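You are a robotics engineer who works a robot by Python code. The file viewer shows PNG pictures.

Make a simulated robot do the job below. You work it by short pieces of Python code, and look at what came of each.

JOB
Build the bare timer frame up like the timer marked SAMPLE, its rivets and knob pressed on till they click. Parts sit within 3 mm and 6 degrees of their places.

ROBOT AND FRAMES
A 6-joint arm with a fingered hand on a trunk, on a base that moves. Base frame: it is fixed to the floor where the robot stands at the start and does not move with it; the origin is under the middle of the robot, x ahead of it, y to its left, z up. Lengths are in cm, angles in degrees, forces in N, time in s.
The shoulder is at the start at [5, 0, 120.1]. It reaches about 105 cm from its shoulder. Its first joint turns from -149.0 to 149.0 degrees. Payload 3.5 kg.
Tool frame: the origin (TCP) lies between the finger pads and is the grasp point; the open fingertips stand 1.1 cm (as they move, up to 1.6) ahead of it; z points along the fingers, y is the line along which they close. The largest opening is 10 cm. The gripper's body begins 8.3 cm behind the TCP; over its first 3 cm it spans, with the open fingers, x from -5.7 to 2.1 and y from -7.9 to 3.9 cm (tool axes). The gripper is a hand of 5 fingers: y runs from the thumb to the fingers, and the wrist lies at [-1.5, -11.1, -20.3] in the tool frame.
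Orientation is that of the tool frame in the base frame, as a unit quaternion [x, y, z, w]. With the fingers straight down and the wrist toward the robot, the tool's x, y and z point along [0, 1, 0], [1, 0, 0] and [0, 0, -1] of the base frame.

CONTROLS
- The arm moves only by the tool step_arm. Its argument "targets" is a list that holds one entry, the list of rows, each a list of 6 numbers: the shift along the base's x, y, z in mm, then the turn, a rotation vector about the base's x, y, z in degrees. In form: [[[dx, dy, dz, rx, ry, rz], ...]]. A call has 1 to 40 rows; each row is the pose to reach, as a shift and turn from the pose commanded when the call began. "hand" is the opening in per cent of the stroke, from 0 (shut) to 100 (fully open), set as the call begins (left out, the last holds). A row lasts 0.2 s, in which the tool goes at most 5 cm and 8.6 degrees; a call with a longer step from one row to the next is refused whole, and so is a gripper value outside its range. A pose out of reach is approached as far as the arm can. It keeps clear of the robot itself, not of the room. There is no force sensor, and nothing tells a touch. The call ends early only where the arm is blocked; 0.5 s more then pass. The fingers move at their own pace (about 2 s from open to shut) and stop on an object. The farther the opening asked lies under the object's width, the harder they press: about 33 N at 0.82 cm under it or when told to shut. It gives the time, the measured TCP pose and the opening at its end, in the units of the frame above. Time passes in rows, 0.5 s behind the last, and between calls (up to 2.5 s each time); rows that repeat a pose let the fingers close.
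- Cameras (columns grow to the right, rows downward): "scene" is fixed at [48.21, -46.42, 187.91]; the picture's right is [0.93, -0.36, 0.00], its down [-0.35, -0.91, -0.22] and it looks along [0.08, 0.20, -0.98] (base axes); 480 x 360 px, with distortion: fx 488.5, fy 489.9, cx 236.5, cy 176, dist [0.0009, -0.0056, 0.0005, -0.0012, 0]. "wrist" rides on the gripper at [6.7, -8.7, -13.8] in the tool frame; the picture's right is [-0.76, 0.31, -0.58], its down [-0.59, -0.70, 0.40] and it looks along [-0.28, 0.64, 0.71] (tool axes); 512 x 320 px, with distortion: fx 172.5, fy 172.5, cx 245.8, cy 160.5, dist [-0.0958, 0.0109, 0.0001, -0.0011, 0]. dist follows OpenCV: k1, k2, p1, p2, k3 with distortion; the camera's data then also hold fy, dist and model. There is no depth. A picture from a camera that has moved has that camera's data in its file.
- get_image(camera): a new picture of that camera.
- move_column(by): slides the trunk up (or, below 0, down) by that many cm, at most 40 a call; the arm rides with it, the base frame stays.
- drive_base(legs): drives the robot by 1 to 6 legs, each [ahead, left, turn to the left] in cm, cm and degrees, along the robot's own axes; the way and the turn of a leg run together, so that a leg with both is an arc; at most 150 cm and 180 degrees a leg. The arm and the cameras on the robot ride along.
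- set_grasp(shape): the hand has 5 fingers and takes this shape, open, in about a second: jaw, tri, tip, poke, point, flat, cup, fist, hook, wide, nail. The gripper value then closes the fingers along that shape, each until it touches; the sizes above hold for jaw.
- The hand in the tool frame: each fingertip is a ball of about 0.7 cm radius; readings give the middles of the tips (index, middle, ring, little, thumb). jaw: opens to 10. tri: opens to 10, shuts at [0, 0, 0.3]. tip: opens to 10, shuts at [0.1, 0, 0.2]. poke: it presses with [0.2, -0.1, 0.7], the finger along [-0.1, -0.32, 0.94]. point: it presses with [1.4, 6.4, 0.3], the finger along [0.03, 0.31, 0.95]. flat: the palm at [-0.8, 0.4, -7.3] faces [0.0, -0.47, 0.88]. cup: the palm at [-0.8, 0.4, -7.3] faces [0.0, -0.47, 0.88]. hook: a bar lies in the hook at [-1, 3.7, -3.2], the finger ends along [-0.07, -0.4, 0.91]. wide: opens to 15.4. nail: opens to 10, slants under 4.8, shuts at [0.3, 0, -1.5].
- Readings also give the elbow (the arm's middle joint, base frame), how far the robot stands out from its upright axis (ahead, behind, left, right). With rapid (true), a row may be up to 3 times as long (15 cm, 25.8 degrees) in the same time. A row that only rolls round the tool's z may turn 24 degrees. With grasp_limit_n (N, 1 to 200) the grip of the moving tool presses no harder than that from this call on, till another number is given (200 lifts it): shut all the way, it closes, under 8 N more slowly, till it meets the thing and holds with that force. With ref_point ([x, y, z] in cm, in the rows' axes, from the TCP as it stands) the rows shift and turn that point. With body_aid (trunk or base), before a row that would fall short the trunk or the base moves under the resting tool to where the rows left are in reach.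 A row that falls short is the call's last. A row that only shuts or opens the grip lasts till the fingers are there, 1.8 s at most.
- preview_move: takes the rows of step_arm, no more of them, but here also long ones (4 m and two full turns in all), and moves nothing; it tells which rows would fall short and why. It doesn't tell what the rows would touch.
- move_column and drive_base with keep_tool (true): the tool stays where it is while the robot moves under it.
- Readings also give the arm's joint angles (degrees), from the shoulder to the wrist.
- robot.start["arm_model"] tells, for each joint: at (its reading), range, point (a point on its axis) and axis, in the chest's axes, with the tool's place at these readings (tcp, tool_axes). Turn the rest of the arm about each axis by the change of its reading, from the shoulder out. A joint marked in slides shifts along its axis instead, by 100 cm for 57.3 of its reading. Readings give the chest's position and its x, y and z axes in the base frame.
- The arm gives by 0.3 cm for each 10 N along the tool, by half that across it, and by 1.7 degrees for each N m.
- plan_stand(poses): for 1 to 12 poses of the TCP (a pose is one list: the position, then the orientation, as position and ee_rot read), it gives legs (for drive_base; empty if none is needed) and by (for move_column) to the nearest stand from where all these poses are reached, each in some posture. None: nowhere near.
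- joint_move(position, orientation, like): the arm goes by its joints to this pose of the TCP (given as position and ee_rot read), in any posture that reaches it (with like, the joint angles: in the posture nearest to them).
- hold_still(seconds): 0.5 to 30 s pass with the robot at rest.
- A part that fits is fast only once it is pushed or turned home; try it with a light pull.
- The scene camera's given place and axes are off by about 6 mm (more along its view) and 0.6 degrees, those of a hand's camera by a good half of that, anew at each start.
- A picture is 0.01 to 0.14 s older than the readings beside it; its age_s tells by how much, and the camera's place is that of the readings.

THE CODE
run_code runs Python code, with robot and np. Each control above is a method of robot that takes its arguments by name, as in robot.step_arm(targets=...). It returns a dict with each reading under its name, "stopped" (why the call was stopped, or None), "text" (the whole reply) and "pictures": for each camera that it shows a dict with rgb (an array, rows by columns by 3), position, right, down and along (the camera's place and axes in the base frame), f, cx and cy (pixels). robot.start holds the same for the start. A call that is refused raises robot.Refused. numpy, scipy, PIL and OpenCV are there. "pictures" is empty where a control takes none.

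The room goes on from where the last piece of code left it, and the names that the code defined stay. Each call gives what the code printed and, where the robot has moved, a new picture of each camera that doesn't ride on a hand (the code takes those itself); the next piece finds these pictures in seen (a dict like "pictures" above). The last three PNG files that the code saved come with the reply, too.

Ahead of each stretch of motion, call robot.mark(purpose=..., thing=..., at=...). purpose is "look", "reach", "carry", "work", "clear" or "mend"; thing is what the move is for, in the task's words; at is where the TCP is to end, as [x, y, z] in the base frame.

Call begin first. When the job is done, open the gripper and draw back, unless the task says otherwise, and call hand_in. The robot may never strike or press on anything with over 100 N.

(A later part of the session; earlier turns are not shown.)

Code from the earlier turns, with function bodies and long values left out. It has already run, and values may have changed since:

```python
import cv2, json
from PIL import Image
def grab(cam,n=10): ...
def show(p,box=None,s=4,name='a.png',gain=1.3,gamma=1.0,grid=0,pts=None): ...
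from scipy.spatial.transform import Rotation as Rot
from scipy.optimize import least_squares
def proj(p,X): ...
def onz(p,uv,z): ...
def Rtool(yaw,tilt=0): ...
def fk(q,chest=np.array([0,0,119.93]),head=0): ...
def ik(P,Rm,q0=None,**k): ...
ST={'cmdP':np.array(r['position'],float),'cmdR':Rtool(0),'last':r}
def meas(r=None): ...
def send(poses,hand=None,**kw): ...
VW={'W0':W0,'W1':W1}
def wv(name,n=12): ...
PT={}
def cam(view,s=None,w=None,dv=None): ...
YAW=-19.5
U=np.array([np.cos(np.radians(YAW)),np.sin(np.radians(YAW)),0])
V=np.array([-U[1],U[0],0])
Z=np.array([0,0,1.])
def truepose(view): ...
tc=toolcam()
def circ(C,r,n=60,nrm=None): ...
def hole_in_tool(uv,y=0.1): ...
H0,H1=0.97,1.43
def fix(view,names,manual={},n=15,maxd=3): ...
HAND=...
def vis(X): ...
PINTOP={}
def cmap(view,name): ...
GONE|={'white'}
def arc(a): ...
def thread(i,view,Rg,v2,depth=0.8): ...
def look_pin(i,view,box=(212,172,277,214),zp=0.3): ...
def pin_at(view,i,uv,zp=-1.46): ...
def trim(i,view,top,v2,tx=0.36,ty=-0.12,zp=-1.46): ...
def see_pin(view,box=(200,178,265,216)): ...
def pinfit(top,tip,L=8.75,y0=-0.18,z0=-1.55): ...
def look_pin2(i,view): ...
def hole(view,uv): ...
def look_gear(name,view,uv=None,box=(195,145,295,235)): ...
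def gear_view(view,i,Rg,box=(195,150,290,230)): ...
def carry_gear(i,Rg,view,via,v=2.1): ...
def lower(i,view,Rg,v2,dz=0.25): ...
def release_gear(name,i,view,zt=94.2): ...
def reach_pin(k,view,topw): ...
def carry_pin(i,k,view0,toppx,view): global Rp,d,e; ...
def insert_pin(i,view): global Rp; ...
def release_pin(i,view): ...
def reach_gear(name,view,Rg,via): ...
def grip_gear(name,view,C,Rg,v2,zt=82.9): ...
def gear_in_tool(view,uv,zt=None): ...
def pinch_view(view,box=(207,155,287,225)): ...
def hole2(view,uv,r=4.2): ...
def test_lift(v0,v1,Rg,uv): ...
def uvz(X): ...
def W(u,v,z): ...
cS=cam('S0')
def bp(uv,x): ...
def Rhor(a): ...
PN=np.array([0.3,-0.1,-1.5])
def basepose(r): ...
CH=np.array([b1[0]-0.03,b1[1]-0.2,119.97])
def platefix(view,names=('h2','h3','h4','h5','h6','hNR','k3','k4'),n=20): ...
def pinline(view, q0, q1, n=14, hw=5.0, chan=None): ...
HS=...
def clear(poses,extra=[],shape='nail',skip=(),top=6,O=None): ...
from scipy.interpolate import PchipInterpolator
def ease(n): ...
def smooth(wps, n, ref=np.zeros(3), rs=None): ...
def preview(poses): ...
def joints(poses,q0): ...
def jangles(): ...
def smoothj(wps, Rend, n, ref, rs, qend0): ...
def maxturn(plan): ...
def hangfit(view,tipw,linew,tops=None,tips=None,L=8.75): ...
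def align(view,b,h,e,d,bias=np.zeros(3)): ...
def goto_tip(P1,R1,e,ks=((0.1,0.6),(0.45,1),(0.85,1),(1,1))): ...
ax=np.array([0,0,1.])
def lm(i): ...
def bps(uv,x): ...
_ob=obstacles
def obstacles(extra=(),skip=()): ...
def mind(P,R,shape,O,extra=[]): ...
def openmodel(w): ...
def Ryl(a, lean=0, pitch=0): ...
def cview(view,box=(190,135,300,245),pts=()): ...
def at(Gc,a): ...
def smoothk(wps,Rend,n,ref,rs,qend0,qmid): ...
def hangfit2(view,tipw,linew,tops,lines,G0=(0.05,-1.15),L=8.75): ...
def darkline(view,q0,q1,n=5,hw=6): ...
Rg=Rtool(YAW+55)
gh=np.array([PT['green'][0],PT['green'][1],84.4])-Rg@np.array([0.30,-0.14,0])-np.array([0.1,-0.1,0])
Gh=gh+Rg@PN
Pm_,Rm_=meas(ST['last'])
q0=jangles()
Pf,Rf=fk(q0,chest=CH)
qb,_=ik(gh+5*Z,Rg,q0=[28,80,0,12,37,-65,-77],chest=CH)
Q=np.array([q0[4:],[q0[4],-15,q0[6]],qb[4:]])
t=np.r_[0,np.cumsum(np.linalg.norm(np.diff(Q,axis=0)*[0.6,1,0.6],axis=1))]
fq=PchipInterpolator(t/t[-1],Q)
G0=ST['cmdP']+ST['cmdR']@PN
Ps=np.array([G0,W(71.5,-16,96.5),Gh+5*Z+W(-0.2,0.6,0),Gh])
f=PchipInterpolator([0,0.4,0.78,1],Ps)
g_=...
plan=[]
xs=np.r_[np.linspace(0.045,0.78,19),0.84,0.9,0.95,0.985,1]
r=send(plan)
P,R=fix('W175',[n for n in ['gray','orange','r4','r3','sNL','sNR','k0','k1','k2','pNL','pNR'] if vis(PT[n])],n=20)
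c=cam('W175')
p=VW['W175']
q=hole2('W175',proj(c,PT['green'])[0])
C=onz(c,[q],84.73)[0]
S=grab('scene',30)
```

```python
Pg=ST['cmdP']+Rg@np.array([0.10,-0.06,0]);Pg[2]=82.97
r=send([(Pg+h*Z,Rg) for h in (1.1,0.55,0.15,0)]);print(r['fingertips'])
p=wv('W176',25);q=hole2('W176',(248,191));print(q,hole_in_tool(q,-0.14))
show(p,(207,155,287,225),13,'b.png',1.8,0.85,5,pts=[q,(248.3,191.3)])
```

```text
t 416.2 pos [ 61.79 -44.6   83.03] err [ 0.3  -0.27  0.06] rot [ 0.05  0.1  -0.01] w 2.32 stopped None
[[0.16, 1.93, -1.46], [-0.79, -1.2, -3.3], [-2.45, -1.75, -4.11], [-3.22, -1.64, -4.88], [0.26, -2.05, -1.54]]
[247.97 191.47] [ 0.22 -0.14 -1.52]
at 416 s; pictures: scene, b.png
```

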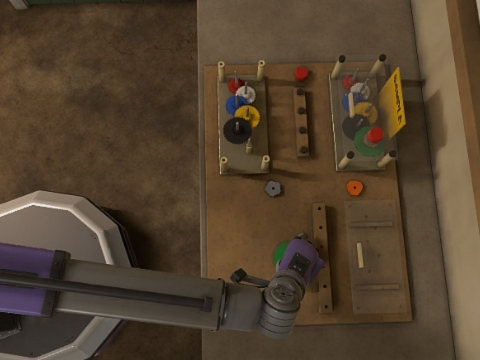

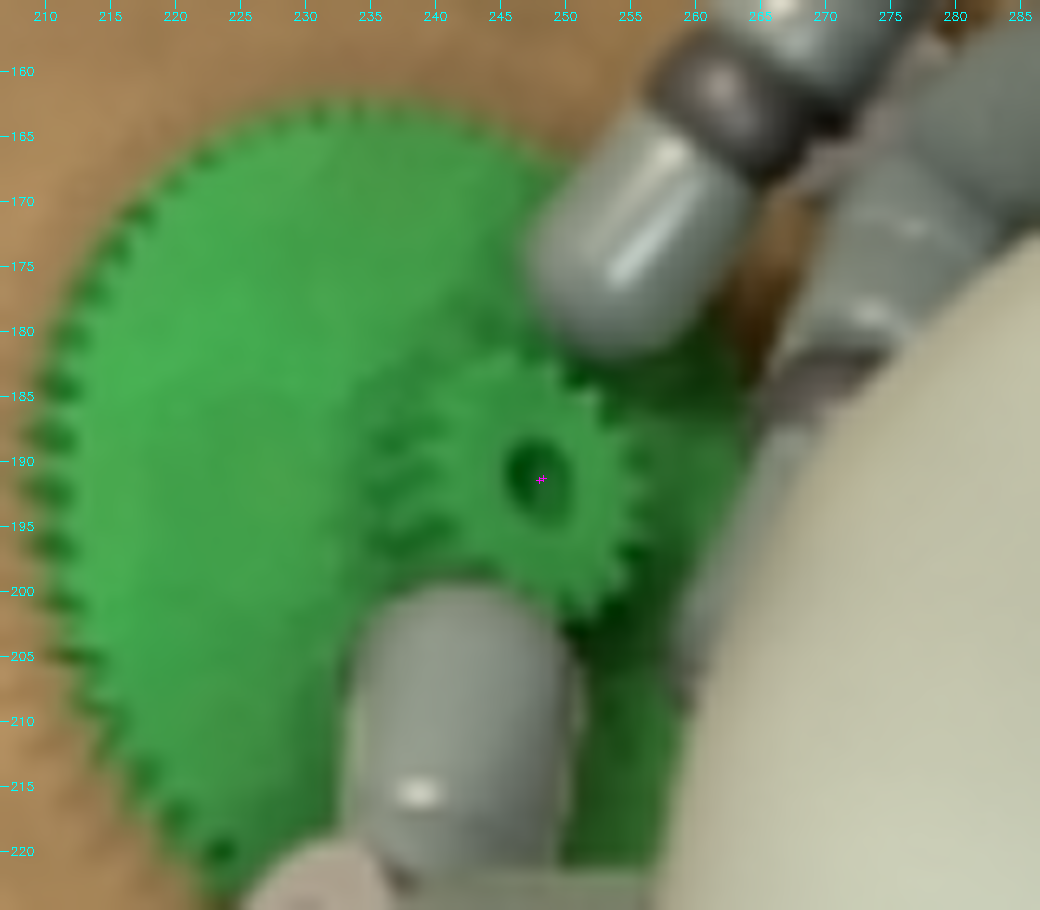

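```python
r=send([(Pg,Rg)]*5,hand=0,grasp_limit_n=5);print(r['fingertips']);wv('W177',20)
q0=hole2('W177',(248,191));print(q0)
ft=np.array(r['fingertips'])
if ft[0,1]-ft[4,1]>2.3 and np.linalg.norm(q0-[248.2,191])<2.0:
    robot.mark(purpose='carry',thing='green gear',at=[float(x) for x in PT['b6']])
    test_lift('W177','W178',Rg,(248,191))
else: show(VW['W177'],(207,155,287,225),13,'b.png',1.8,0.85,5)
```

```text
t 418.5 pos [ 61.69 -44.63  83.11] err [ 0.2  -0.3   0.14] rot [ 0.1   0.2  -0.01] w 1.07 stopped None
[[0.32, 1.17, -1.5], [-0.72, -1.55, -4.53], [-2.38, -1.9, -5.32], [-3.25, -1.74, -5.94], [0.29, -1.41, -1.5]]
[248.08 189.57]
t 420.0 pos [ 61.84 -44.53  85.16] err [ 0.35 -0.2  -0.01] rot [ 0.1   0.2  -0.01] w 1.07 stopped None
[[0.32, 1.17, -1.5], [-0.72, -1.55, -4.53], [-2.38, -1.9, -5.32], [-3.25, -1.74, -5.94], [0.29, -1.41, -1.5]]
[248.08 189.57] [ 0.4  -0.12 -1.76]
[247.77 189.79] [ 0.39 -0.12 -1.7 ]
at 420 s; pictures: scene, b.png
```

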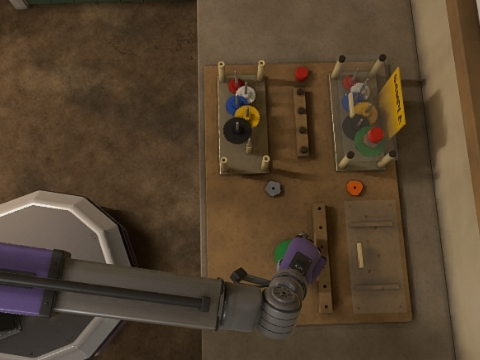

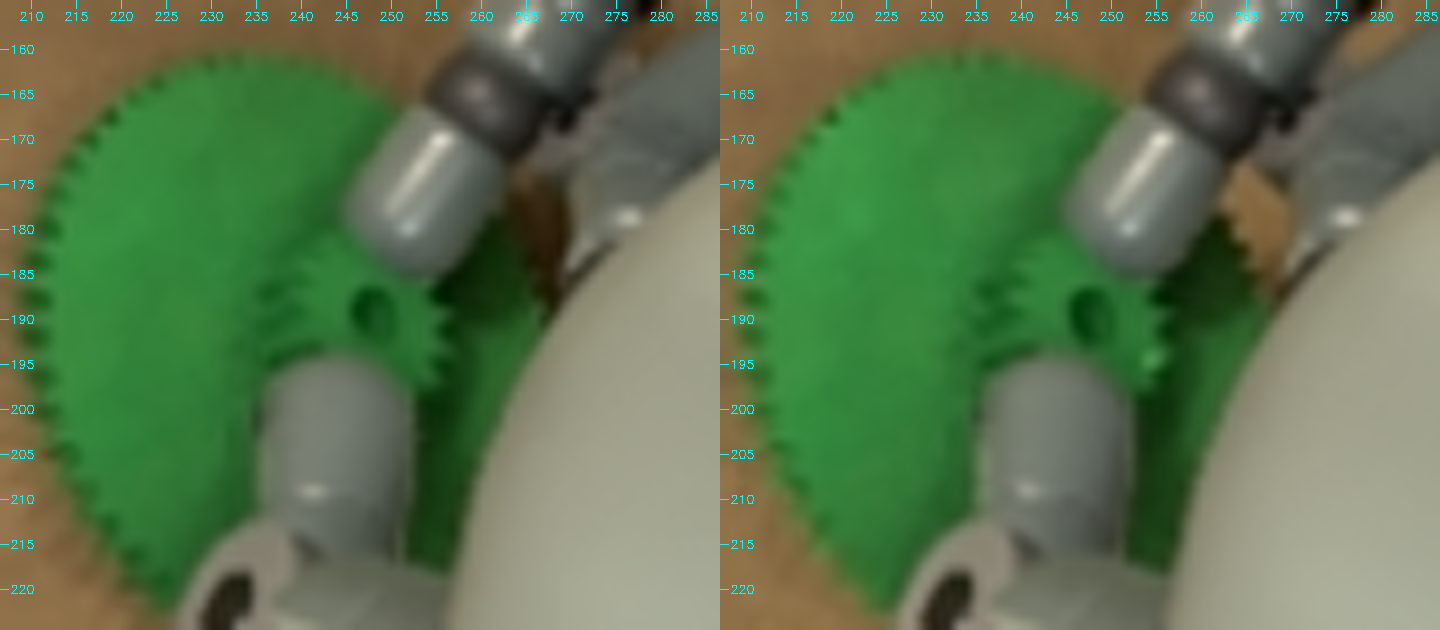

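```python
GONE.add('green');GR=3.35
top=hole_in_tool((247.8,189.8),-0.05);bot=top+1.35*ax;print(top,bot)
OFF=np.array([0.13,-0.15,0.03])
PINTOP[5]=onz(cS,[(249.0,138.9)],92.96)[0]*[1,1,0]+93.05*Z;print(uvz(PINTOP[5]-PT['b6']))
T=PINTOP[5]+0.6*Z-OFF;B0=ST['cmdP']+ST['cmdR']@bot
plan=smooth(([B0+4.0*Z+W(-0.8,2.0,0),W(68.5,-9,93.6),T+W(0.6,-2.4,1.2),T+0.6*Z,T],Rg),20,bot,[0.1,0.6,1,1,1])
GEAR=[(bot+np.array([np.cos(a)*3.15,np.sin(a)*3.15,-0.2]),0.22) for a in np.linspace(0,2*np.pi,24,endpoint=False)]
clear(plan,GEAR,O={k:v for k,v in obstacles().items() if k[:5]!='green'})
r=send(plan);print(r['fingertips'])
def lm(i=0): return [n for n in ['pFL','pFR','pNL','pNR','sFL','sFR','gray','r1','r2','knob_'] if n in PT and n not in GONE and vis(PT[n])]
P,R=fix('W179',lm(),n=20);c=cam('W179')
print('hole-pin',P+R@bot-PINTOP[5])
show(VW['W179'],(195,150,290,230),11,'b.png',1.6,0.85,5,pts=np.r_[proj(c,[PINTOP[5],PT['b6']]),proj(tc,circ(top+H0*ax,GR,40,ax)),proj(tc,top)]);print(hole2('W179',(248,190)))
show(VW['W179'],None,2,'a.png',1.3,0.9,20,pts=proj(c,[PT[n] for n in('pFL','pFR','pNL','pNR','t3','t4','t5')]))
```

```text
[ 0.33 -0.05 -1.6 ] [ 0.33 -0.05 -0.25]
[[-0.02  0.05  4.32]]
max step 2.09 max turn 0.0
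[('pin5', (0.62, 19, (3.4, 0.8, -0.4))), ('pin6', (0.95, 19, (0.2, -1.0, -1.5))), ('pNR', (2.07, 19, (-2.7, -0.9, -0.4))), ('tray', (2.37, 0, (3.5, -0.1, -0.4))), ('prack', (2.42, 0, (-2.4, 1.5, -0.4))), ('pin4', (2.91, 19, (1.9, 2.7, -0.4)))]
t 424.8 pos [ 62.21 -19.9   93.28] err [ 0.28 -0.02 -0.09] rot [-0.05  0.15 -0.01] w 1.07 stopped None
[[0.44, 1.27, -1.49], [-0.72, -1.55, -4.53], [-2.3, -1.94, -5.45], [-3.25, -1.74, -5.94], [0.18, -1.38, -1.56]]
W179 dv [-0.04  0.13 -0.02  0.08  0.02  0.03] sd [0.02 0.02 0.05 0.09 0.09 0.07] rms 0.38
{'pFL': (0.1, -0.6), 'pFR': (-0.4, 0.9), 'pNL': (0.2, 0.1), 'sFL': (0.4, -0.2), 'sFR': (0.3, -0.2), 'gray': (-0.4, -0.1), 'r1': (0.1, -0.3)}
W179 true [ 62.17 -19.92  93.21] true-cmd [ 0.24 -0.05 -0.16] rot [0.01 0.11 0.14] read-cmd [ 0.28 -0.02 -0.09]
hole-pin [0.11 0.1  0.41]
[248.01 189.7 ]
at 425 s; pictures: scene, b.png, a.png
```

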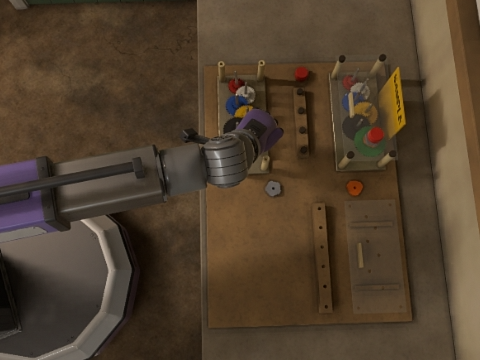

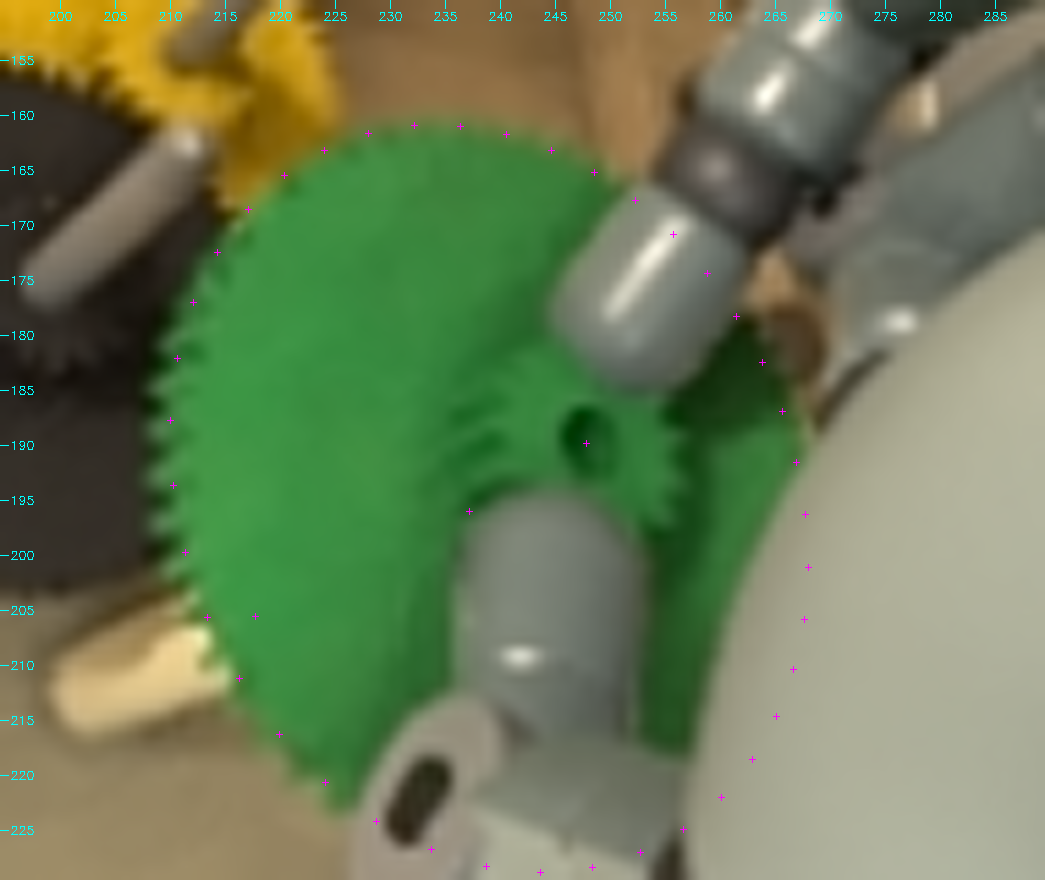

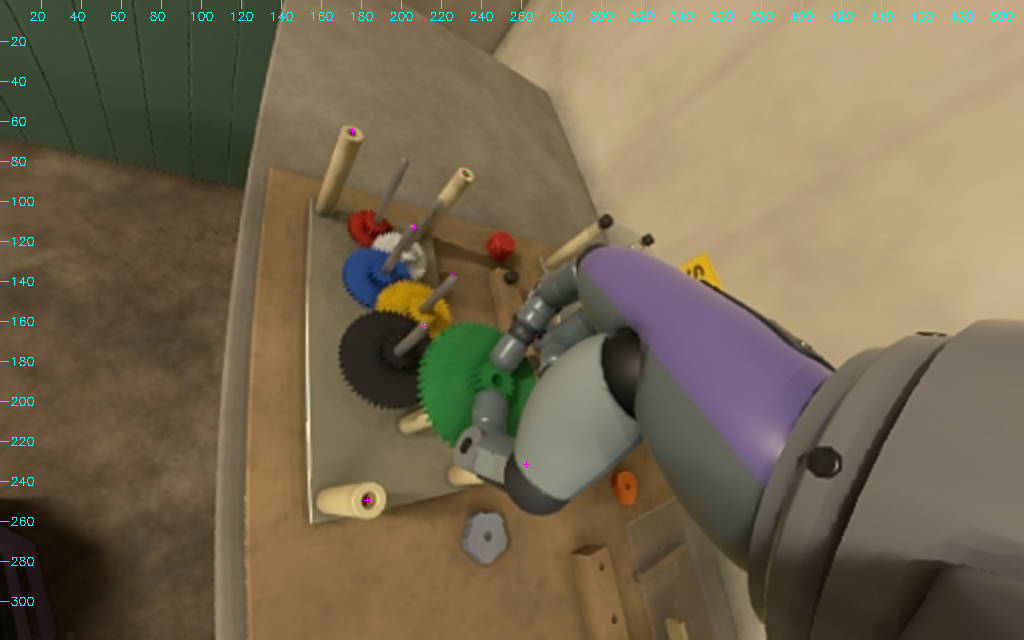

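```python
off=thread(5,'W179',Rg,'W180',depth=1.0)
```

```text
off [0.11 0.1  0.41]
t 426.1 pos [ 62.12 -19.98  91.82] err [ 0.3   0.   -0.14] rot [ 0.1   0.2  -0.01] w 1.07 stopped None
[[0.44, 1.27, -1.49], [-0.72, -1.55, -4.53], [-2.3, -1.94, -5.45], [-3.25, -1.74, -5.94], [0.18, -1.38, -1.56]]
W180 dv [-0.04 -0.04 -0.    0.07  0.02  0.04] sd [0.02 0.02 0.04 0.09 0.09 0.06] rms 0.22
{'pFL': (-0.2, -0.3), 'pFR': (0.0, 0.4), 'pNL': (0.2, 0.1), 'sFL': (0.2, -0.1), 'sFR': (0.2, 0.1), 'gray': (-0.3, -0.2), 'r1': (0.3, -0.1)}
W180 true [ 62.1  -20.01  91.91] true-cmd [ 0.27 -0.03 -0.05] rot [0.12 0.15 0.16] read-cmd [ 0.3   0.   -0.14]
hole-pin [ 0.03  0.02 -0.89]
at 426 s; pictures: scene, b.png
```

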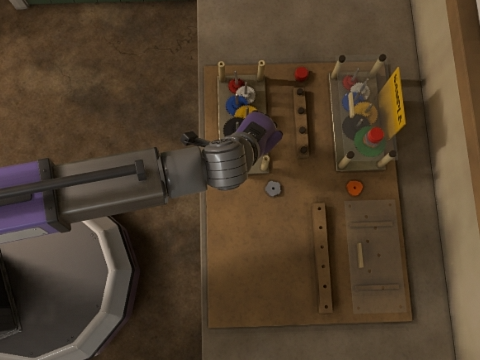

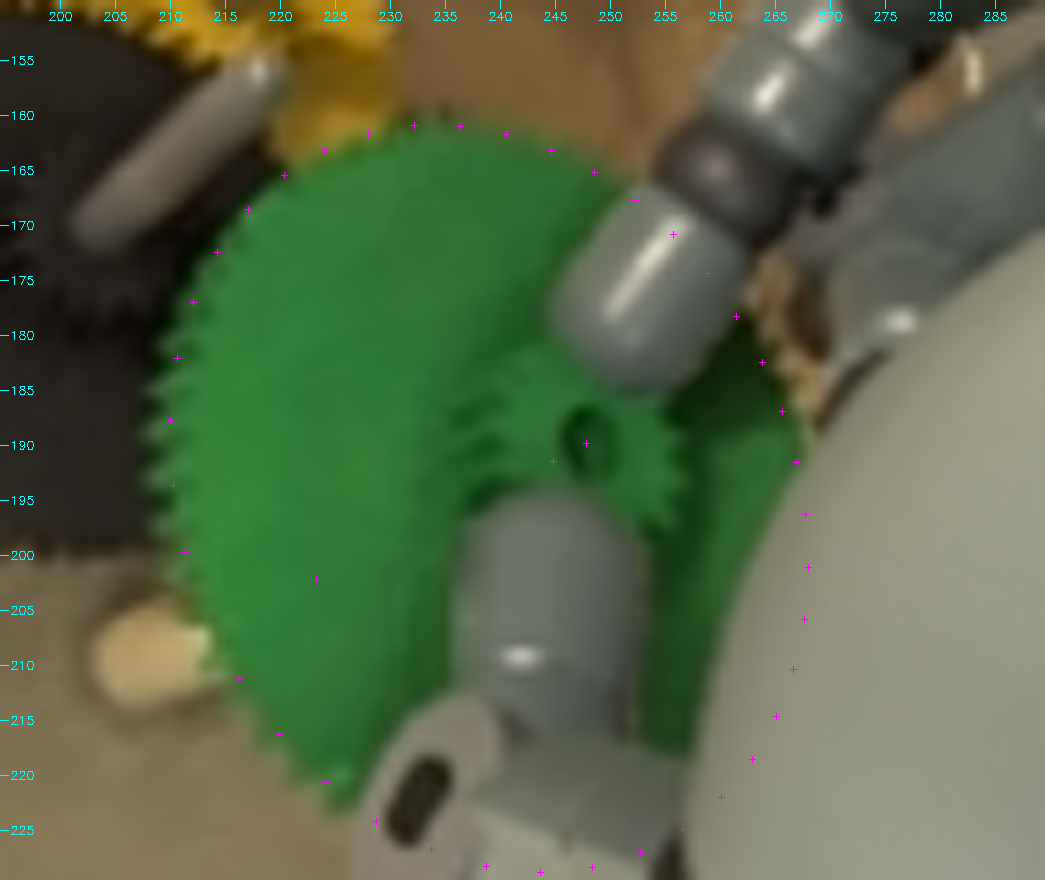

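```python
lower(5,'W180',Rg,'W181',dz=0.33);b=PT['b6']
P,R=truepose('W181');print(mind(P,R,'n24',obstacles(skip=('b6','pin6','green','greenP','black','blackP'))))
```

```text
t 427.8 pos [ 62.03 -20.07  88.86] err [ 0.24 -0.02  0.  ] rot [ 0.1   0.2  -0.01] w 1.1 stopped None
[[0.44, 1.27, -1.49], [-0.72, -1.55, -4.53], [-2.3, -1.94, -5.45], [-3.25, -1.74, -5.94], [0.23, -1.27, -1.64]]
W181 dv [ 0.07  0.02 -0.1   0.03 -0.01  0.09] sd [0.02 0.02 0.03 0.08 0.08 0.06] rms 0.42
{'pFL': (-0.1, -0.2), 'pFR': (-0.1, 1.2), 'pNL': (0.1, 0.1), 'sFL': (0.3, -0.4), 'sFR': (0.3, -0.3), 'gray': (-0.2, -0.3), 'r1': (0.5, -0.4)}
W181 true [ 62.02 -20.1   88.67] true-cmd [ 0.23 -0.05 -0.19] rot [0.02 0.21 0.14] read-cmd [ 0.24 -0.02  0.  ]
bottom-bush [-0.04 -0.01  0.2 ]
(np.float64(0.5584712204517792), 'pNR')
at 428 s; pictures: scene, b.png
```

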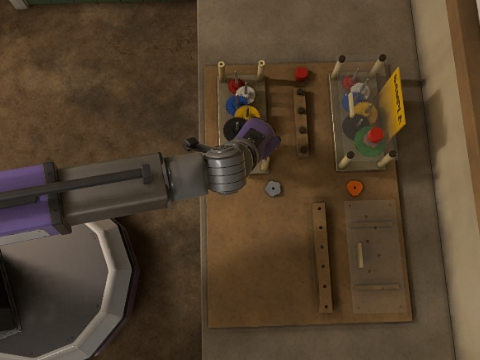

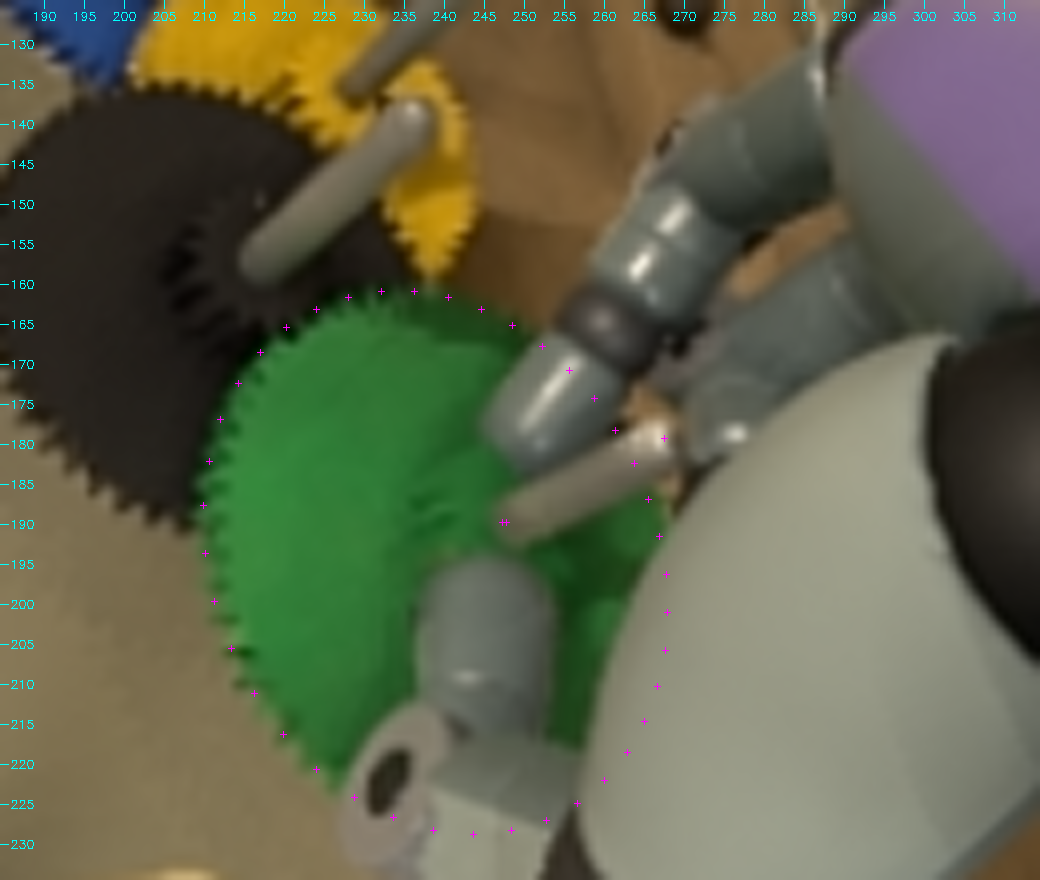

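```python
P1=ST['cmdP'].copy();H=94.0-P1[2]
robot.mark(purpose='clear',thing='green gear',at=[float(x) for x in P1+H*Z])
r=send([(P1+h*Z,Rg) for h in (0,0,0.1,0.7,2.0,3.5,H-0.4,H)],hand=22,grasp_limit_n=200);print(r['fingertips'])
fix('W182',lm());c=cam('W182')
show(VW['W182'],(150,135,290,260),8,'b.png',1.6,0.85,10,pts=np.r_[proj(c,[PINTOP[5],b+1.40*Z]),proj(c,circ(b+0.42*Z,GR,30))])
# views that see the sample's cam stack best
Xs=PT['knobS']*[1,1,0]+91*Z;best=[]
for v in VW:
    if v[0]!='W' or 'tcp' not in VW[v]: continue
    cc=cam(v);dv=Xs-cc['position'];q=proj(cc,Xs)[0]
    if dv@cc['along']>0 and 15<q[0]<495 and 15<q[1]<305 and cv2.pointPolygonTest(HAND,(float(q[0]),float(q[1])),True)<-10:
        best.append((round(float(np.linalg.norm(dv)),1),v,int(np.degrees(np.arctan2(dv@V,dv@U))),int(np.degrees(np.arcsin(-dv[2]/np.linalg.norm(dv)))),q.round().tolist()))
print(sorted(best)[:40])
```

```text
t 430.8 pos [ 61.97 -20.35  93.81] err [ 0.18 -0.3  -0.19] rot [-0.05  0.15 -0.01] w 2.21 stopped None
[[0.31, 1.78, -1.44], [-0.78, -1.21, -3.19], [-2.41, -1.53, -4.04], [-3.27, -1.58, -4.92], [0.2, -1.82, -1.56]]
W182 dv [ 0.07  0.14  0.03  0.1  -0.    0.02] sd [0.02 0.02 0.04 0.1  0.09 0.07] rms 0.24
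{'pFL': (-0.2, -0.3), 'pFR': (0.3, 0.4), 'pNL': (0.2, 0.1), 'sFL': (0.3, -0.3), 'sFR': (0.1, -0.2), 'gray': (-0.4, -0.3), 'r1': (0.0, -0.0)}
W182 true [ 61.93 -20.21  93.8 ] true-cmd [ 0.14 -0.16 -0.2 ] rot [0.12 0.11 0.12] read-cmd [ 0.18 -0.3  -0.19]
[(24.8, 'W157', 13, 13, [293.0, 55.0]), (25.0, 'W156', 13, 14, [292.0, 56.0]), (25.3, 'W155', 13, 16, [284.0, 63.0]), (25.3, 'W4', 19, 34, [187.0, 65.0]), (25.4, 'W5', 21, 34, [183.0, 61.0]), (25.6, 'W158', 13, 18, [281.0, 67.0]), (26.2, 'W30', 29, 32, [161.0, 44.0]), (26.3, 'W31', 28, 32, [162.0, 44.0]), (26.3, 'W32', 28, 32, [162.0, 44.0]), (26.3, 'W34', 28, 32, [162.0, 44.0]), (26.3, 'W35', 28, 32, [161.0, 44.0]), (26.6, 'W29', 30, 32, [156.0, 39.0]), (26.7, 'W27', 31, 32, [155.0, 39.0]), (26.7, 'W28', 30, 32, [156.0, 39.0]), (26.8, 'W23', 29, 32, [162.0, 41.0]), (26.8, 'W25g', 30, 32, [157.0, 41.0]), (26.8, 'W33', 28, 34, [160.0, 49.0]), (26.9, 'W23g', 29, 32, [159.0, 43.0]), (26.9, 'W25', 29, 32, [161.0, 45.0]), (28.2, 'W36', 28, 38, [155.0, 66.0]), (28.4, 'W57', 37, 29, [132.0, 19.0]), (28.4, 'W58', 37, 29, [134.0, 20.0]), (28.5, 'W59', 38, 29, [131.0, 18.0]), (28.5, 'W60', 38, 29, [128.0, 17.0]), (28.5, 'W61', 38, 29, [129.0, 17.0]), (28.5, 'W62', 38, 29, [129.0, 17.0]), (28.6, 'W63', 38, 29, [131.0, 17.0]), (28.7, 'W26', 30, 38, [151.0, 65.0]), (29.5, 'W3', 20, 41, [175.0, 85.0]), (31.6, 'W83', 47, 33, [90.0, 26.0]), (32.2, 'W64', 39, 38, [123.0, 55.0]), (36.3, 'W95', 11, 16, [241.0, 20.0]), (36.9, 'W170', 23, 2, [163.0, 300.0]), (36.9, 'W171', 23, 0, [168.0, 301.0]), (37.0, 'W169', 22, 2, [149.0, 294.0]), (37.0, 'W173', 23, 3, [155.0, 295.0]), (37.1, 'W172', 23, -1, [174.0, 304.0]), (37.3, 'W52', 11, 15, [242.0, 18.0]), (38.8, 'W98', 6, 8, [322.0, 59.0]), (38.8, 'W99', 6, 9, [322.0, 59.0])]
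at 431 s; pictures: scene, b.png
```

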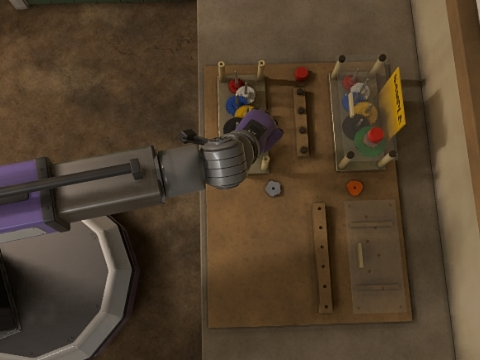

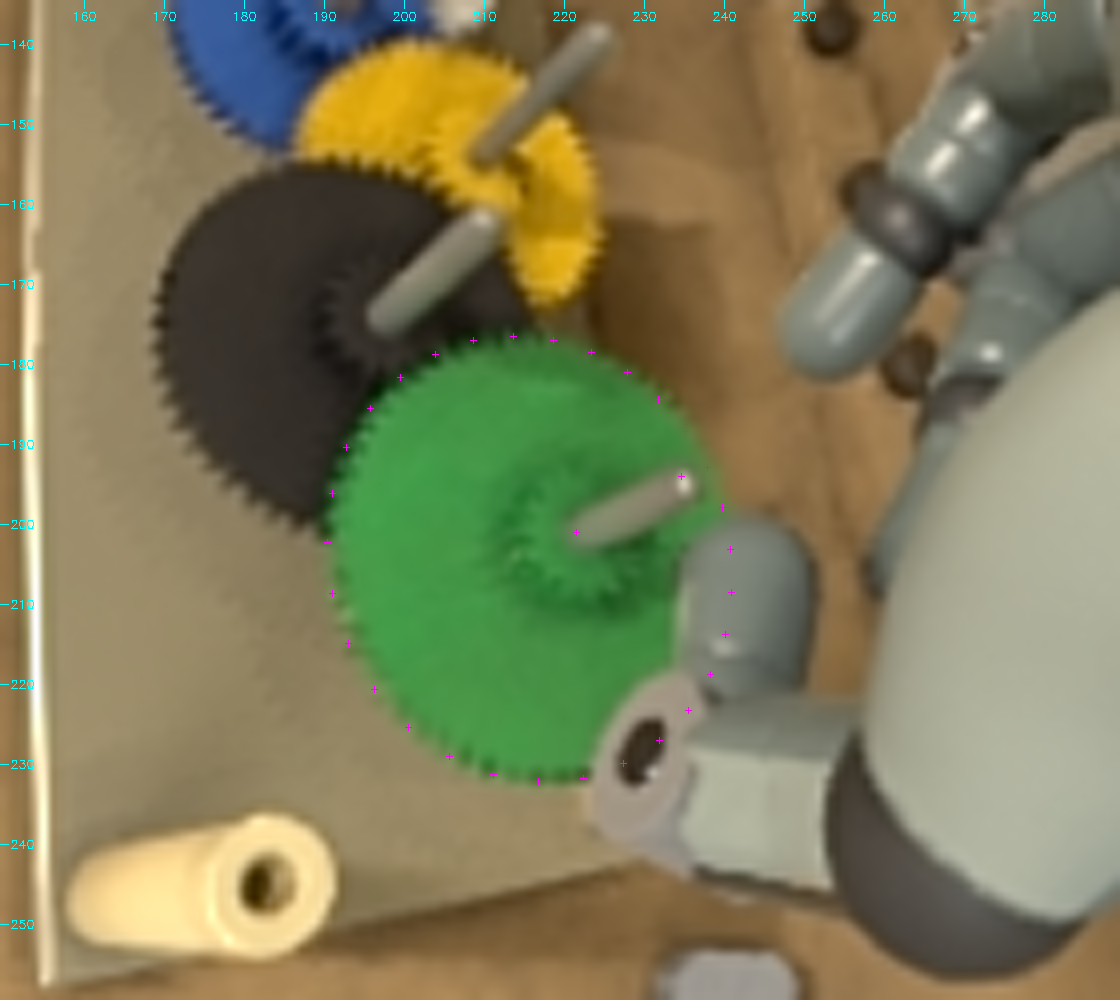

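```python
def rect(view,Xc,half=3.6,N=360,gain=1.7):
    # upright virtual view of the place Xc, from the stored view's camera position
    cc=cam(view if view[0]=='W' else 'S0');im=VW[view]['rgb'];dv=Xc-cc['position'];D=np.linalg.norm(dv);dv/=D;rt=np.cross(dv,Z);rt/=np.linalg.norm(rt);up=np.cross(rt,dv)
    g_=np.linspace(-half,half,N);X=Xc+g_[None,:,None]*rt-g_[:,None,None]*up;q=proj(cc,X.reshape(-1,3)).reshape(N,N,2).astype(np.float32)
    out=cv2.remap(im.astype(np.float32),q[...,0],q[...,1],cv2.INTER_LANCZOS4);out=(np.clip(out*gain/255,0,1)**0.85*255).astype(np.uint8).copy()
    cv2.putText(out,'%s az%d el%d'%(view,np.degrees(np.arctan2(dv@V,dv@U)),np.degrees(np.arcsin(-dv[2]))),(5,15),0,0.5,(0,255,255),1);return out
Xs=W(90.55,2.05,91.3);print(uvz(PT['knobS']))
vs=['W157','W155','W158','W4','W30','W36','W3','W57','W83','W171','W169','S175']
T_=[rect(v,Xs) for v in vs];Image.fromarray(np.vstack([np.hstack(T_[i:i+4]) for i in(0,4,8)])).save('a.png')
def topv(view,Xc,half=2.4,N=360,gain=1.6):
    cc=cam(view if view[0]=='W' else 'S0');g_=np.linspace(-half,half,N);X=Xc+g_[None,:,None]*U-g_[:,None,None]*V;q=proj(cc,X.reshape(-1,3)).reshape(N,N,2).astype(np.float32)
    out=cv2.remap(VW[view]['rgb'].astype(np.float32),q[...,0],q[...,1],cv2.INTER_LANCZOS4);out=(np.clip(out*gain/255,0,1)**0.85*255).astype(np.uint8).copy();cv2.putText(out,view,(5,15),0,0.5,(0,255,255),1);return out
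def bestviews(X,n=4):
    best=[]
    for v in VW:
        if v[0]!='W' or 'tcp' not in VW[v]: continue
        cc=cam(v);dv=X-cc['position'];q=proj(cc,X)[0];D=np.linalg.norm(dv)
        if dv@cc['along']>0 and 25<q[0]<485 and 25<q[1]<295 and cv2.pointPolygonTest(HAND,(float(q[0]),float(q[1])),True)<-20: best.append((D/(-dv[2]/D)**1.5 if dv[2]<0 else 1e3,v))
    return [v for _,v in sorted(best)[:n]]
Image.fromarray(np.vstack([np.hstack([topv(v,PT[n]) for v in bestviews(PT[n],12)[::4]+['S175']]) for n in('gray','orange')])).save('b.png')
```

```text
[[90.58  2.21 93.86]]
at 431 s; pictures: a.png, b.png
```

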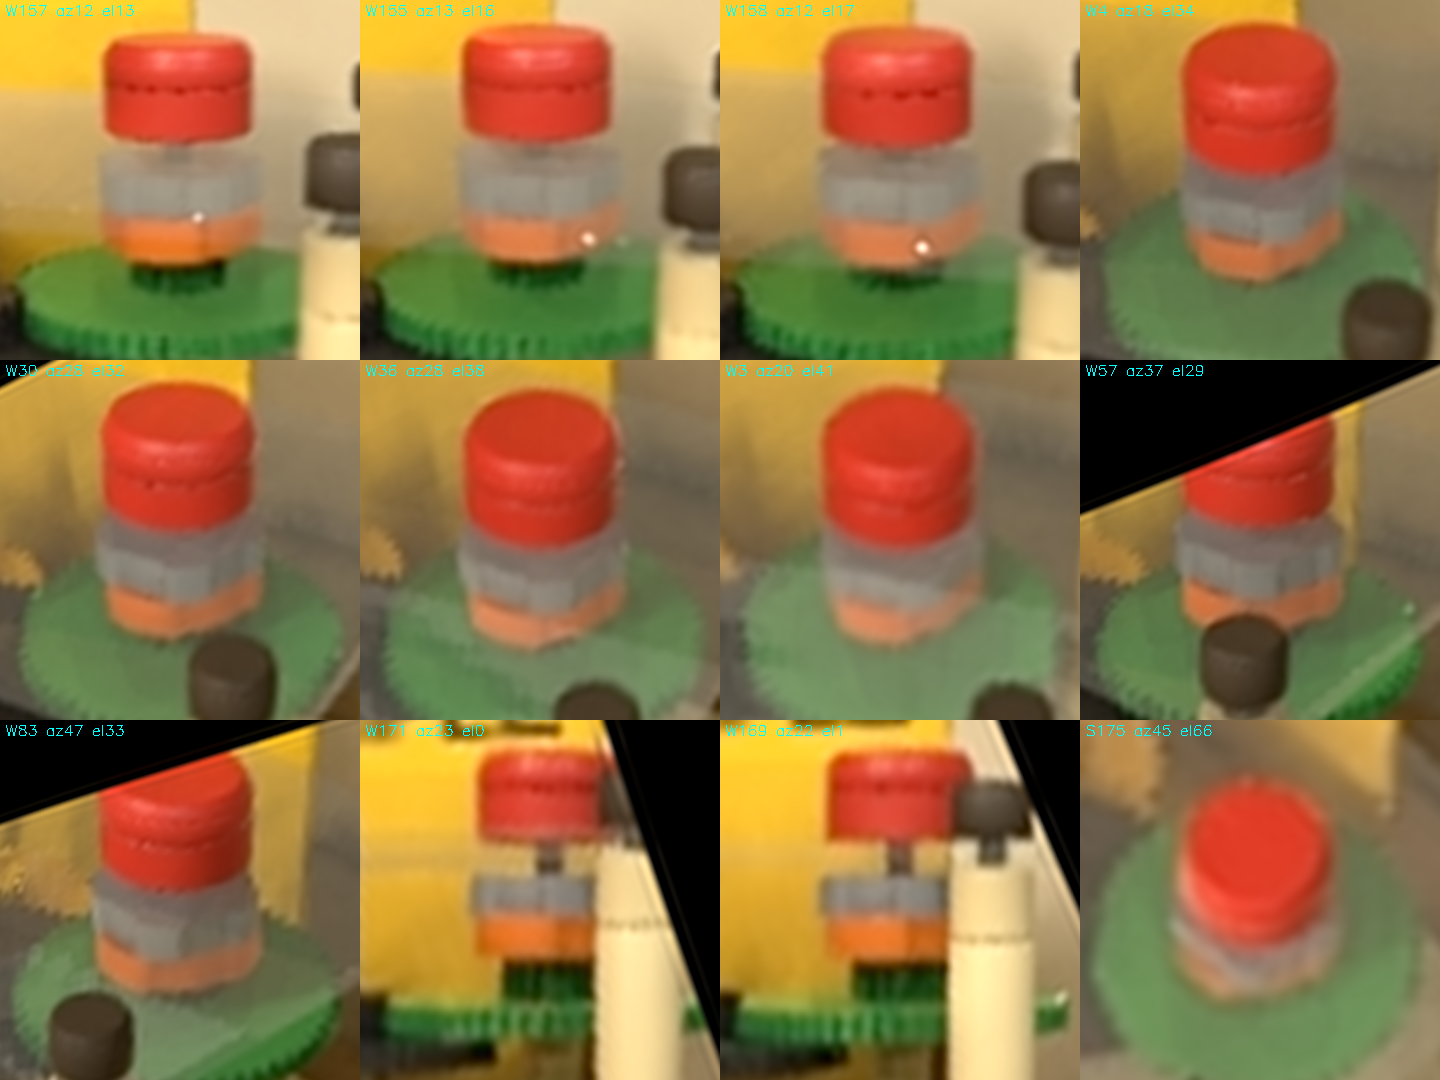

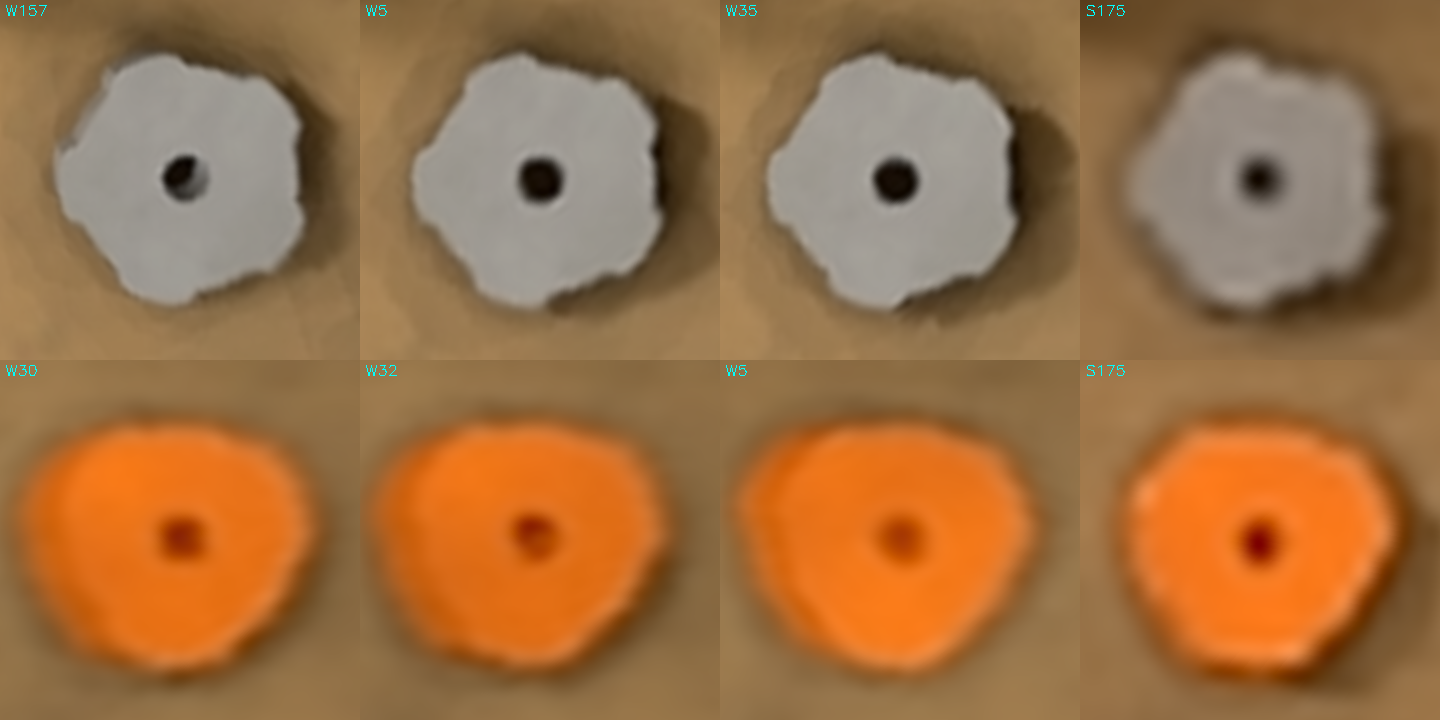

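```python
def lobes(n,ph,wid,r0=1.52,r1=1.70):
    a=np.radians(np.arange(0,360,3.));dd=np.abs((np.degrees(a)-ph+180/n)%(360/n)-180/n);rr=np.where(dd<wid,r1,r0);return np.c_[rr*np.cos(a),rr*np.sin(a)]
def ov(img,pts,half=2.4,N=360):
    for x,y in pts: cv2.circle(img,(int((x+half)/2/half*N),int((half-y)/2/half*N)),1,(255,0,255),-1)
    return img
def grid(img,half=2.4,N=360):
    for a in range(90,300,15):
        p0=np.array([np.cos(np.radians(a)),-np.sin(np.radians(a))]);f=lambda r_:tuple((N/2+p0*r_/half*N/2).astype(int).tolist())
        cv2.line(img,f(1.95),f(2.1),(0,255,255),1);cv2.putText(img,str(a),(f(2.2)[0]-10,f(2.2)[1]+4),0,0.35,(0,255,255),1)
    cv2.drawMarker(img,(N//2,N//2),(255,0,255),0,8,1);return img
C6=np.array([90.55,2.12])
Image.fromarray(np.vstack([np.hstack([grid(topv(v,W(*C6,z),gain=2.0)) for v in ('W4','W30','W3','W83')]) for z in(90.1,90.9)]+[np.hstack([grid(topv('S175',W(*C6,z),gain=2.0)) for z in (90.1,90.9)]+[ov(topv('W5',PT['gray']),lobes(5,37,17)),ov(topv('S175',PT['orange']),lobes(3,28,28))])])).save('a.png')
```

```text
at 431 s; pictures: a.png
```

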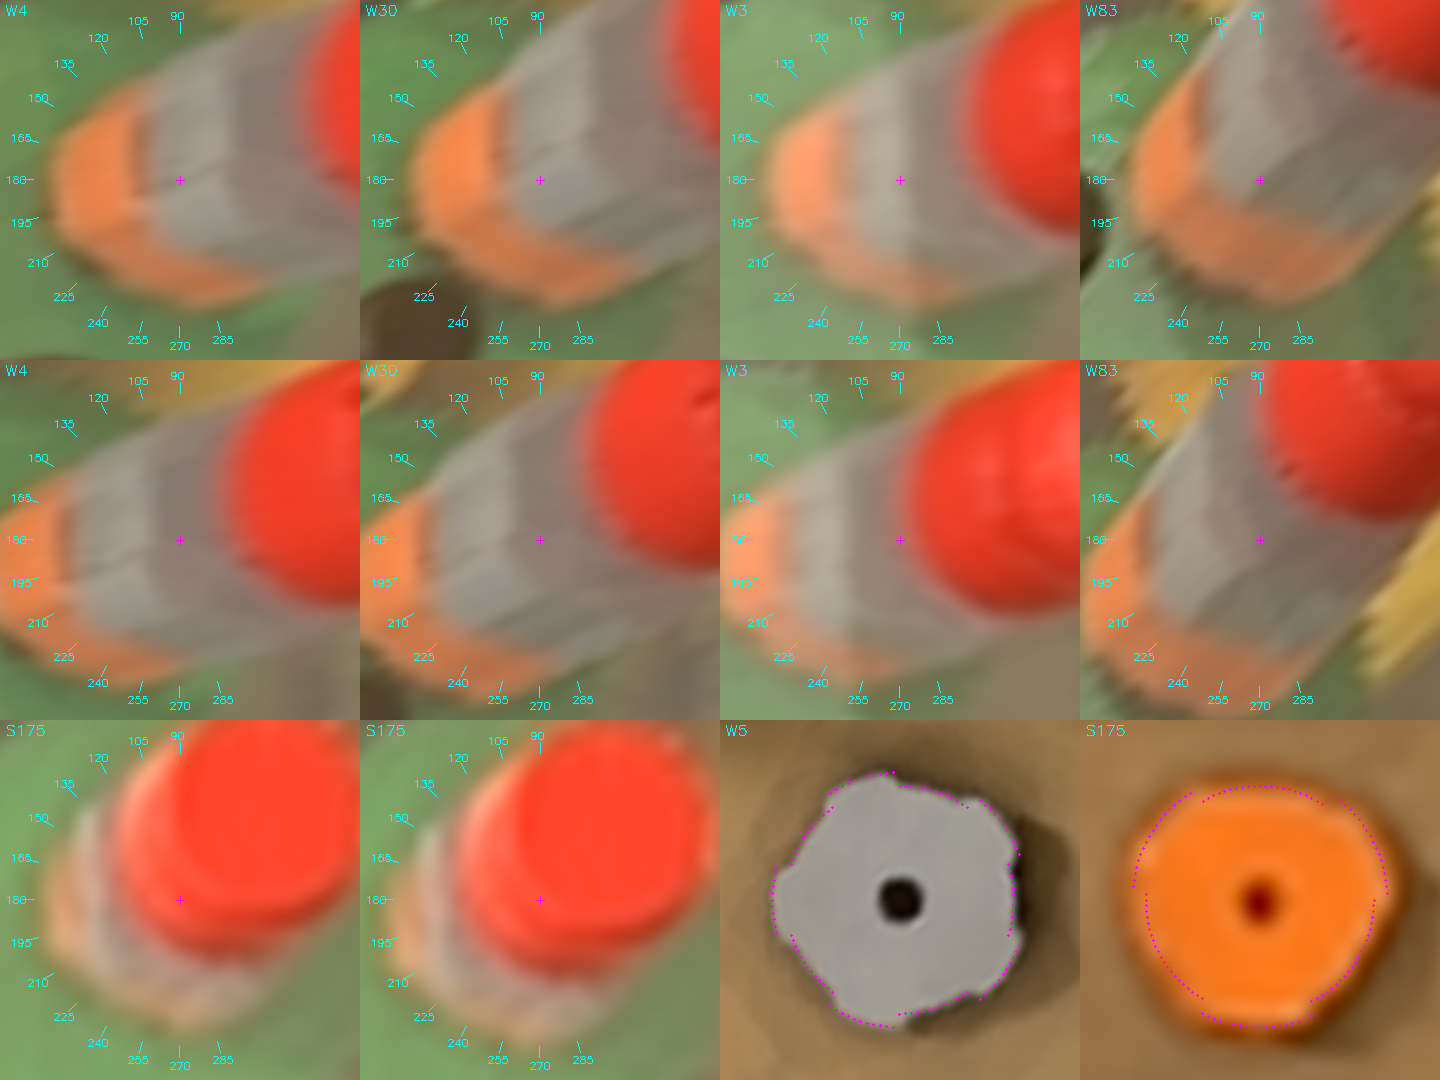

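```python
for w in (44,48): HS['n%d'%w]=openmodel(w/10)
def obstacles(extra=(),skip=()):
    O=_ob(extra,skip)
    if 'base' in O: O['base']=('b',(58.45,69.3,-3,20.2,84.05))
    if 'rrack' in O: O['rrack']=('b',(75.7,77.95,0.4,16.6,84.9))
    if 'sample' in O: O['sample']=('b',(84.1,94.9,-2.9,20.3,93.3));O['sknob']=('c',np.array([90.55,2.1,94.1]),1.5);O['sign']=('b',(95.5,100,2,20,99))
    return O
PC=np.array([0.22,-0.05,-1.4])
O=obstacles(skip=('tray','table','orange'))
for a in (10,18,28):
    Rr=Rtool(YAW+a);P=W(87.65,-6.74,84.0)-Rr@PC;print('orange',a,[ '%.2f %s'%mind(P+h*Z,Rr,'n44',O) for h in(0,2,5,8)],ik(P,Rr,q0=[10,80,0,16,10,-50,-20],chest=CH)[0].round(1))
O=obstacles(skip=('tray','table','gray'))
for a in (25,37):
    Rr=Rtool(YAW+a);P=W(69.98,-6.42,84.0)-Rr@PC;print('grey',a,[ '%.2f %s'%mind(P+h*Z,Rr,'n44',O) for h in(0,2,5,8)])
O=obstacles(skip=('b6','pin6','greenP'))
for a in (45,50,60,72):
    Rr=Rtool(YAW+a);print('place',a,[ '%.2f %s'%mind(W(64.91,1.93,z)-Rr@PC,Rr,'n44',O) for z in(90.85,91.65)])
```

```text
orange 10 ['0.44 plate', '1.31 sample', '1.79 sample', '2.15 sample'] [ 12.2  77.5   0.   17.9   2.5 -40.6  -4. ]
orange 18 ['0.44 plate', '1.04 sample', '1.24 sample', '1.60 sample'] [ 13.3  77.6   0.   18.1  10.7 -41.7 -17.4]
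orange 28 ['0.46 plate', '0.52 sample', '0.58 sample', '1.01 sample'] [ 14.5  77.7   0.   18.6  19.6 -44.7 -33. ]
grey 25 ['2.16 pNR', '2.42 pNR', '3.83 pNR', '4.37 pNR']
grey 37 ['1.90 pNR', '2.01 pNR', '3.52 pNR', '3.83 pNR']
place 45 ['0.42 pNL', '0.45 pNL']
place 50 ['0.70 pNL', '0.73 pNL']
place 60 ['0.85 green', '1.44 pNL']
place 72 ['0.85 green', '1.60 pin4']
at 431 s; pictures: none, as the robot has not moved
```

```python
Ro=Rtool(YAW+24);OFF=np.array([0.05,-0.08,0.0])
Gh=PT['orange']*[1,1,0]+85.45*Z-OFF
plan=smooth(([W(70,-0.5,96),W(82,-7,93.5),Gh+3.5*Z+W(-0.6,-0.6,0),Gh],Ro),18,PC,[0.2,0.85,1,1])
clear(plan,shape='n44');preview(plan)
robot.mark(purpose='reach',thing='orange cam',at=[float(x) for x in plan[-1][0]-1.4*Z])
r=send(plan,hand=44,grasp_limit_n=200);print(r['fingertips'])
P,R=fix('W183',[n for n in ['r4','r3','r2','k0','sNL','sNR'] if vis(PT[n])],n=20)
c=cam('W183');p=VW['W183'];q=hole2('W183',proj(c,PT['orange'])[0]);C=onz(c,[q],84.12)[0];print(q,C,PT['orange'],'in tool',R.T@(C-P))
show(p,(190,140,300,240),10,'b.png',1.6,0.85,5,pts=np.r_[[q],proj(tc,p['tips'][[0,1,4]])])
show(p,None,2,'a.png',1.3,0.9,20)
Image.fromarray(np.hstack([ov(topv('W183',C),lobes(3,28,28))]+[grid(topv('W183',W(*C6,z),gain=1.6)) for z in (90.1,90.9)]+[rect('W183',Xs)])).save('c.png')
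```

```text
max step 2.54 max turn 3.9
[('sample', (0.67, 17, (0.9, 3.5, -7.3))), ('orange', (1.08, 17, (0.2, -3.0, -1.5))), ('plate', (1.16, 17, (0.2, -3.9, -1.8))), ('tray', (1.33, 17, (0.1, 3.2, -1.2))), ('prack', (1.96, 17, (0.0, -4.8, -2.0))), ('table', (2.23, 17, (0.1, 3.2, -1.2)))]
every row is in reach
fingertips at the last pose, as now bent (base frame): [[82.4, -35.5, 85.4], [79.5, -36.8, 87.2], [79.2, -38.4, 88.1], [79.3, -39.3, 88.9], [78.7, -35.9, 85.6]]
t 434.6 pos [ 80.62 -35.8   83.92] err [ 0.23 -0.05 -0.13] rot [ 0.    0.   -0.04] w 4.39 stopped None
[[0.21, 2.86, -1.43], [-0.78, -1.21, -3.19], [-2.41, -1.53, -4.04], [-3.27, -1.58, -4.92], [0.05, -2.94, -1.33]]
W183 dv [ 0.01  0.11 -0.03 -0.02  0.01  0.01] sd [0.1  0.05 0.05 0.1  0.1  0.1 ] rms 0.23
{'sNR': (-0.3, -0.2)}
W183 true [ 80.69 -35.85  83.94] true-cmd [ 0.31 -0.1  -0.11] rot [-0.02  0.06  0.07] read-cmd [ 0.23 -0.05 -0.13]
[239.43 195.99] [ 80.42 -35.63  84.12] [ 80.37 -35.62  84.14] in tool [ 0.24 -0.25 -0.18]
at 435 s; pictures: scene, b.png, a.png, c.png
```

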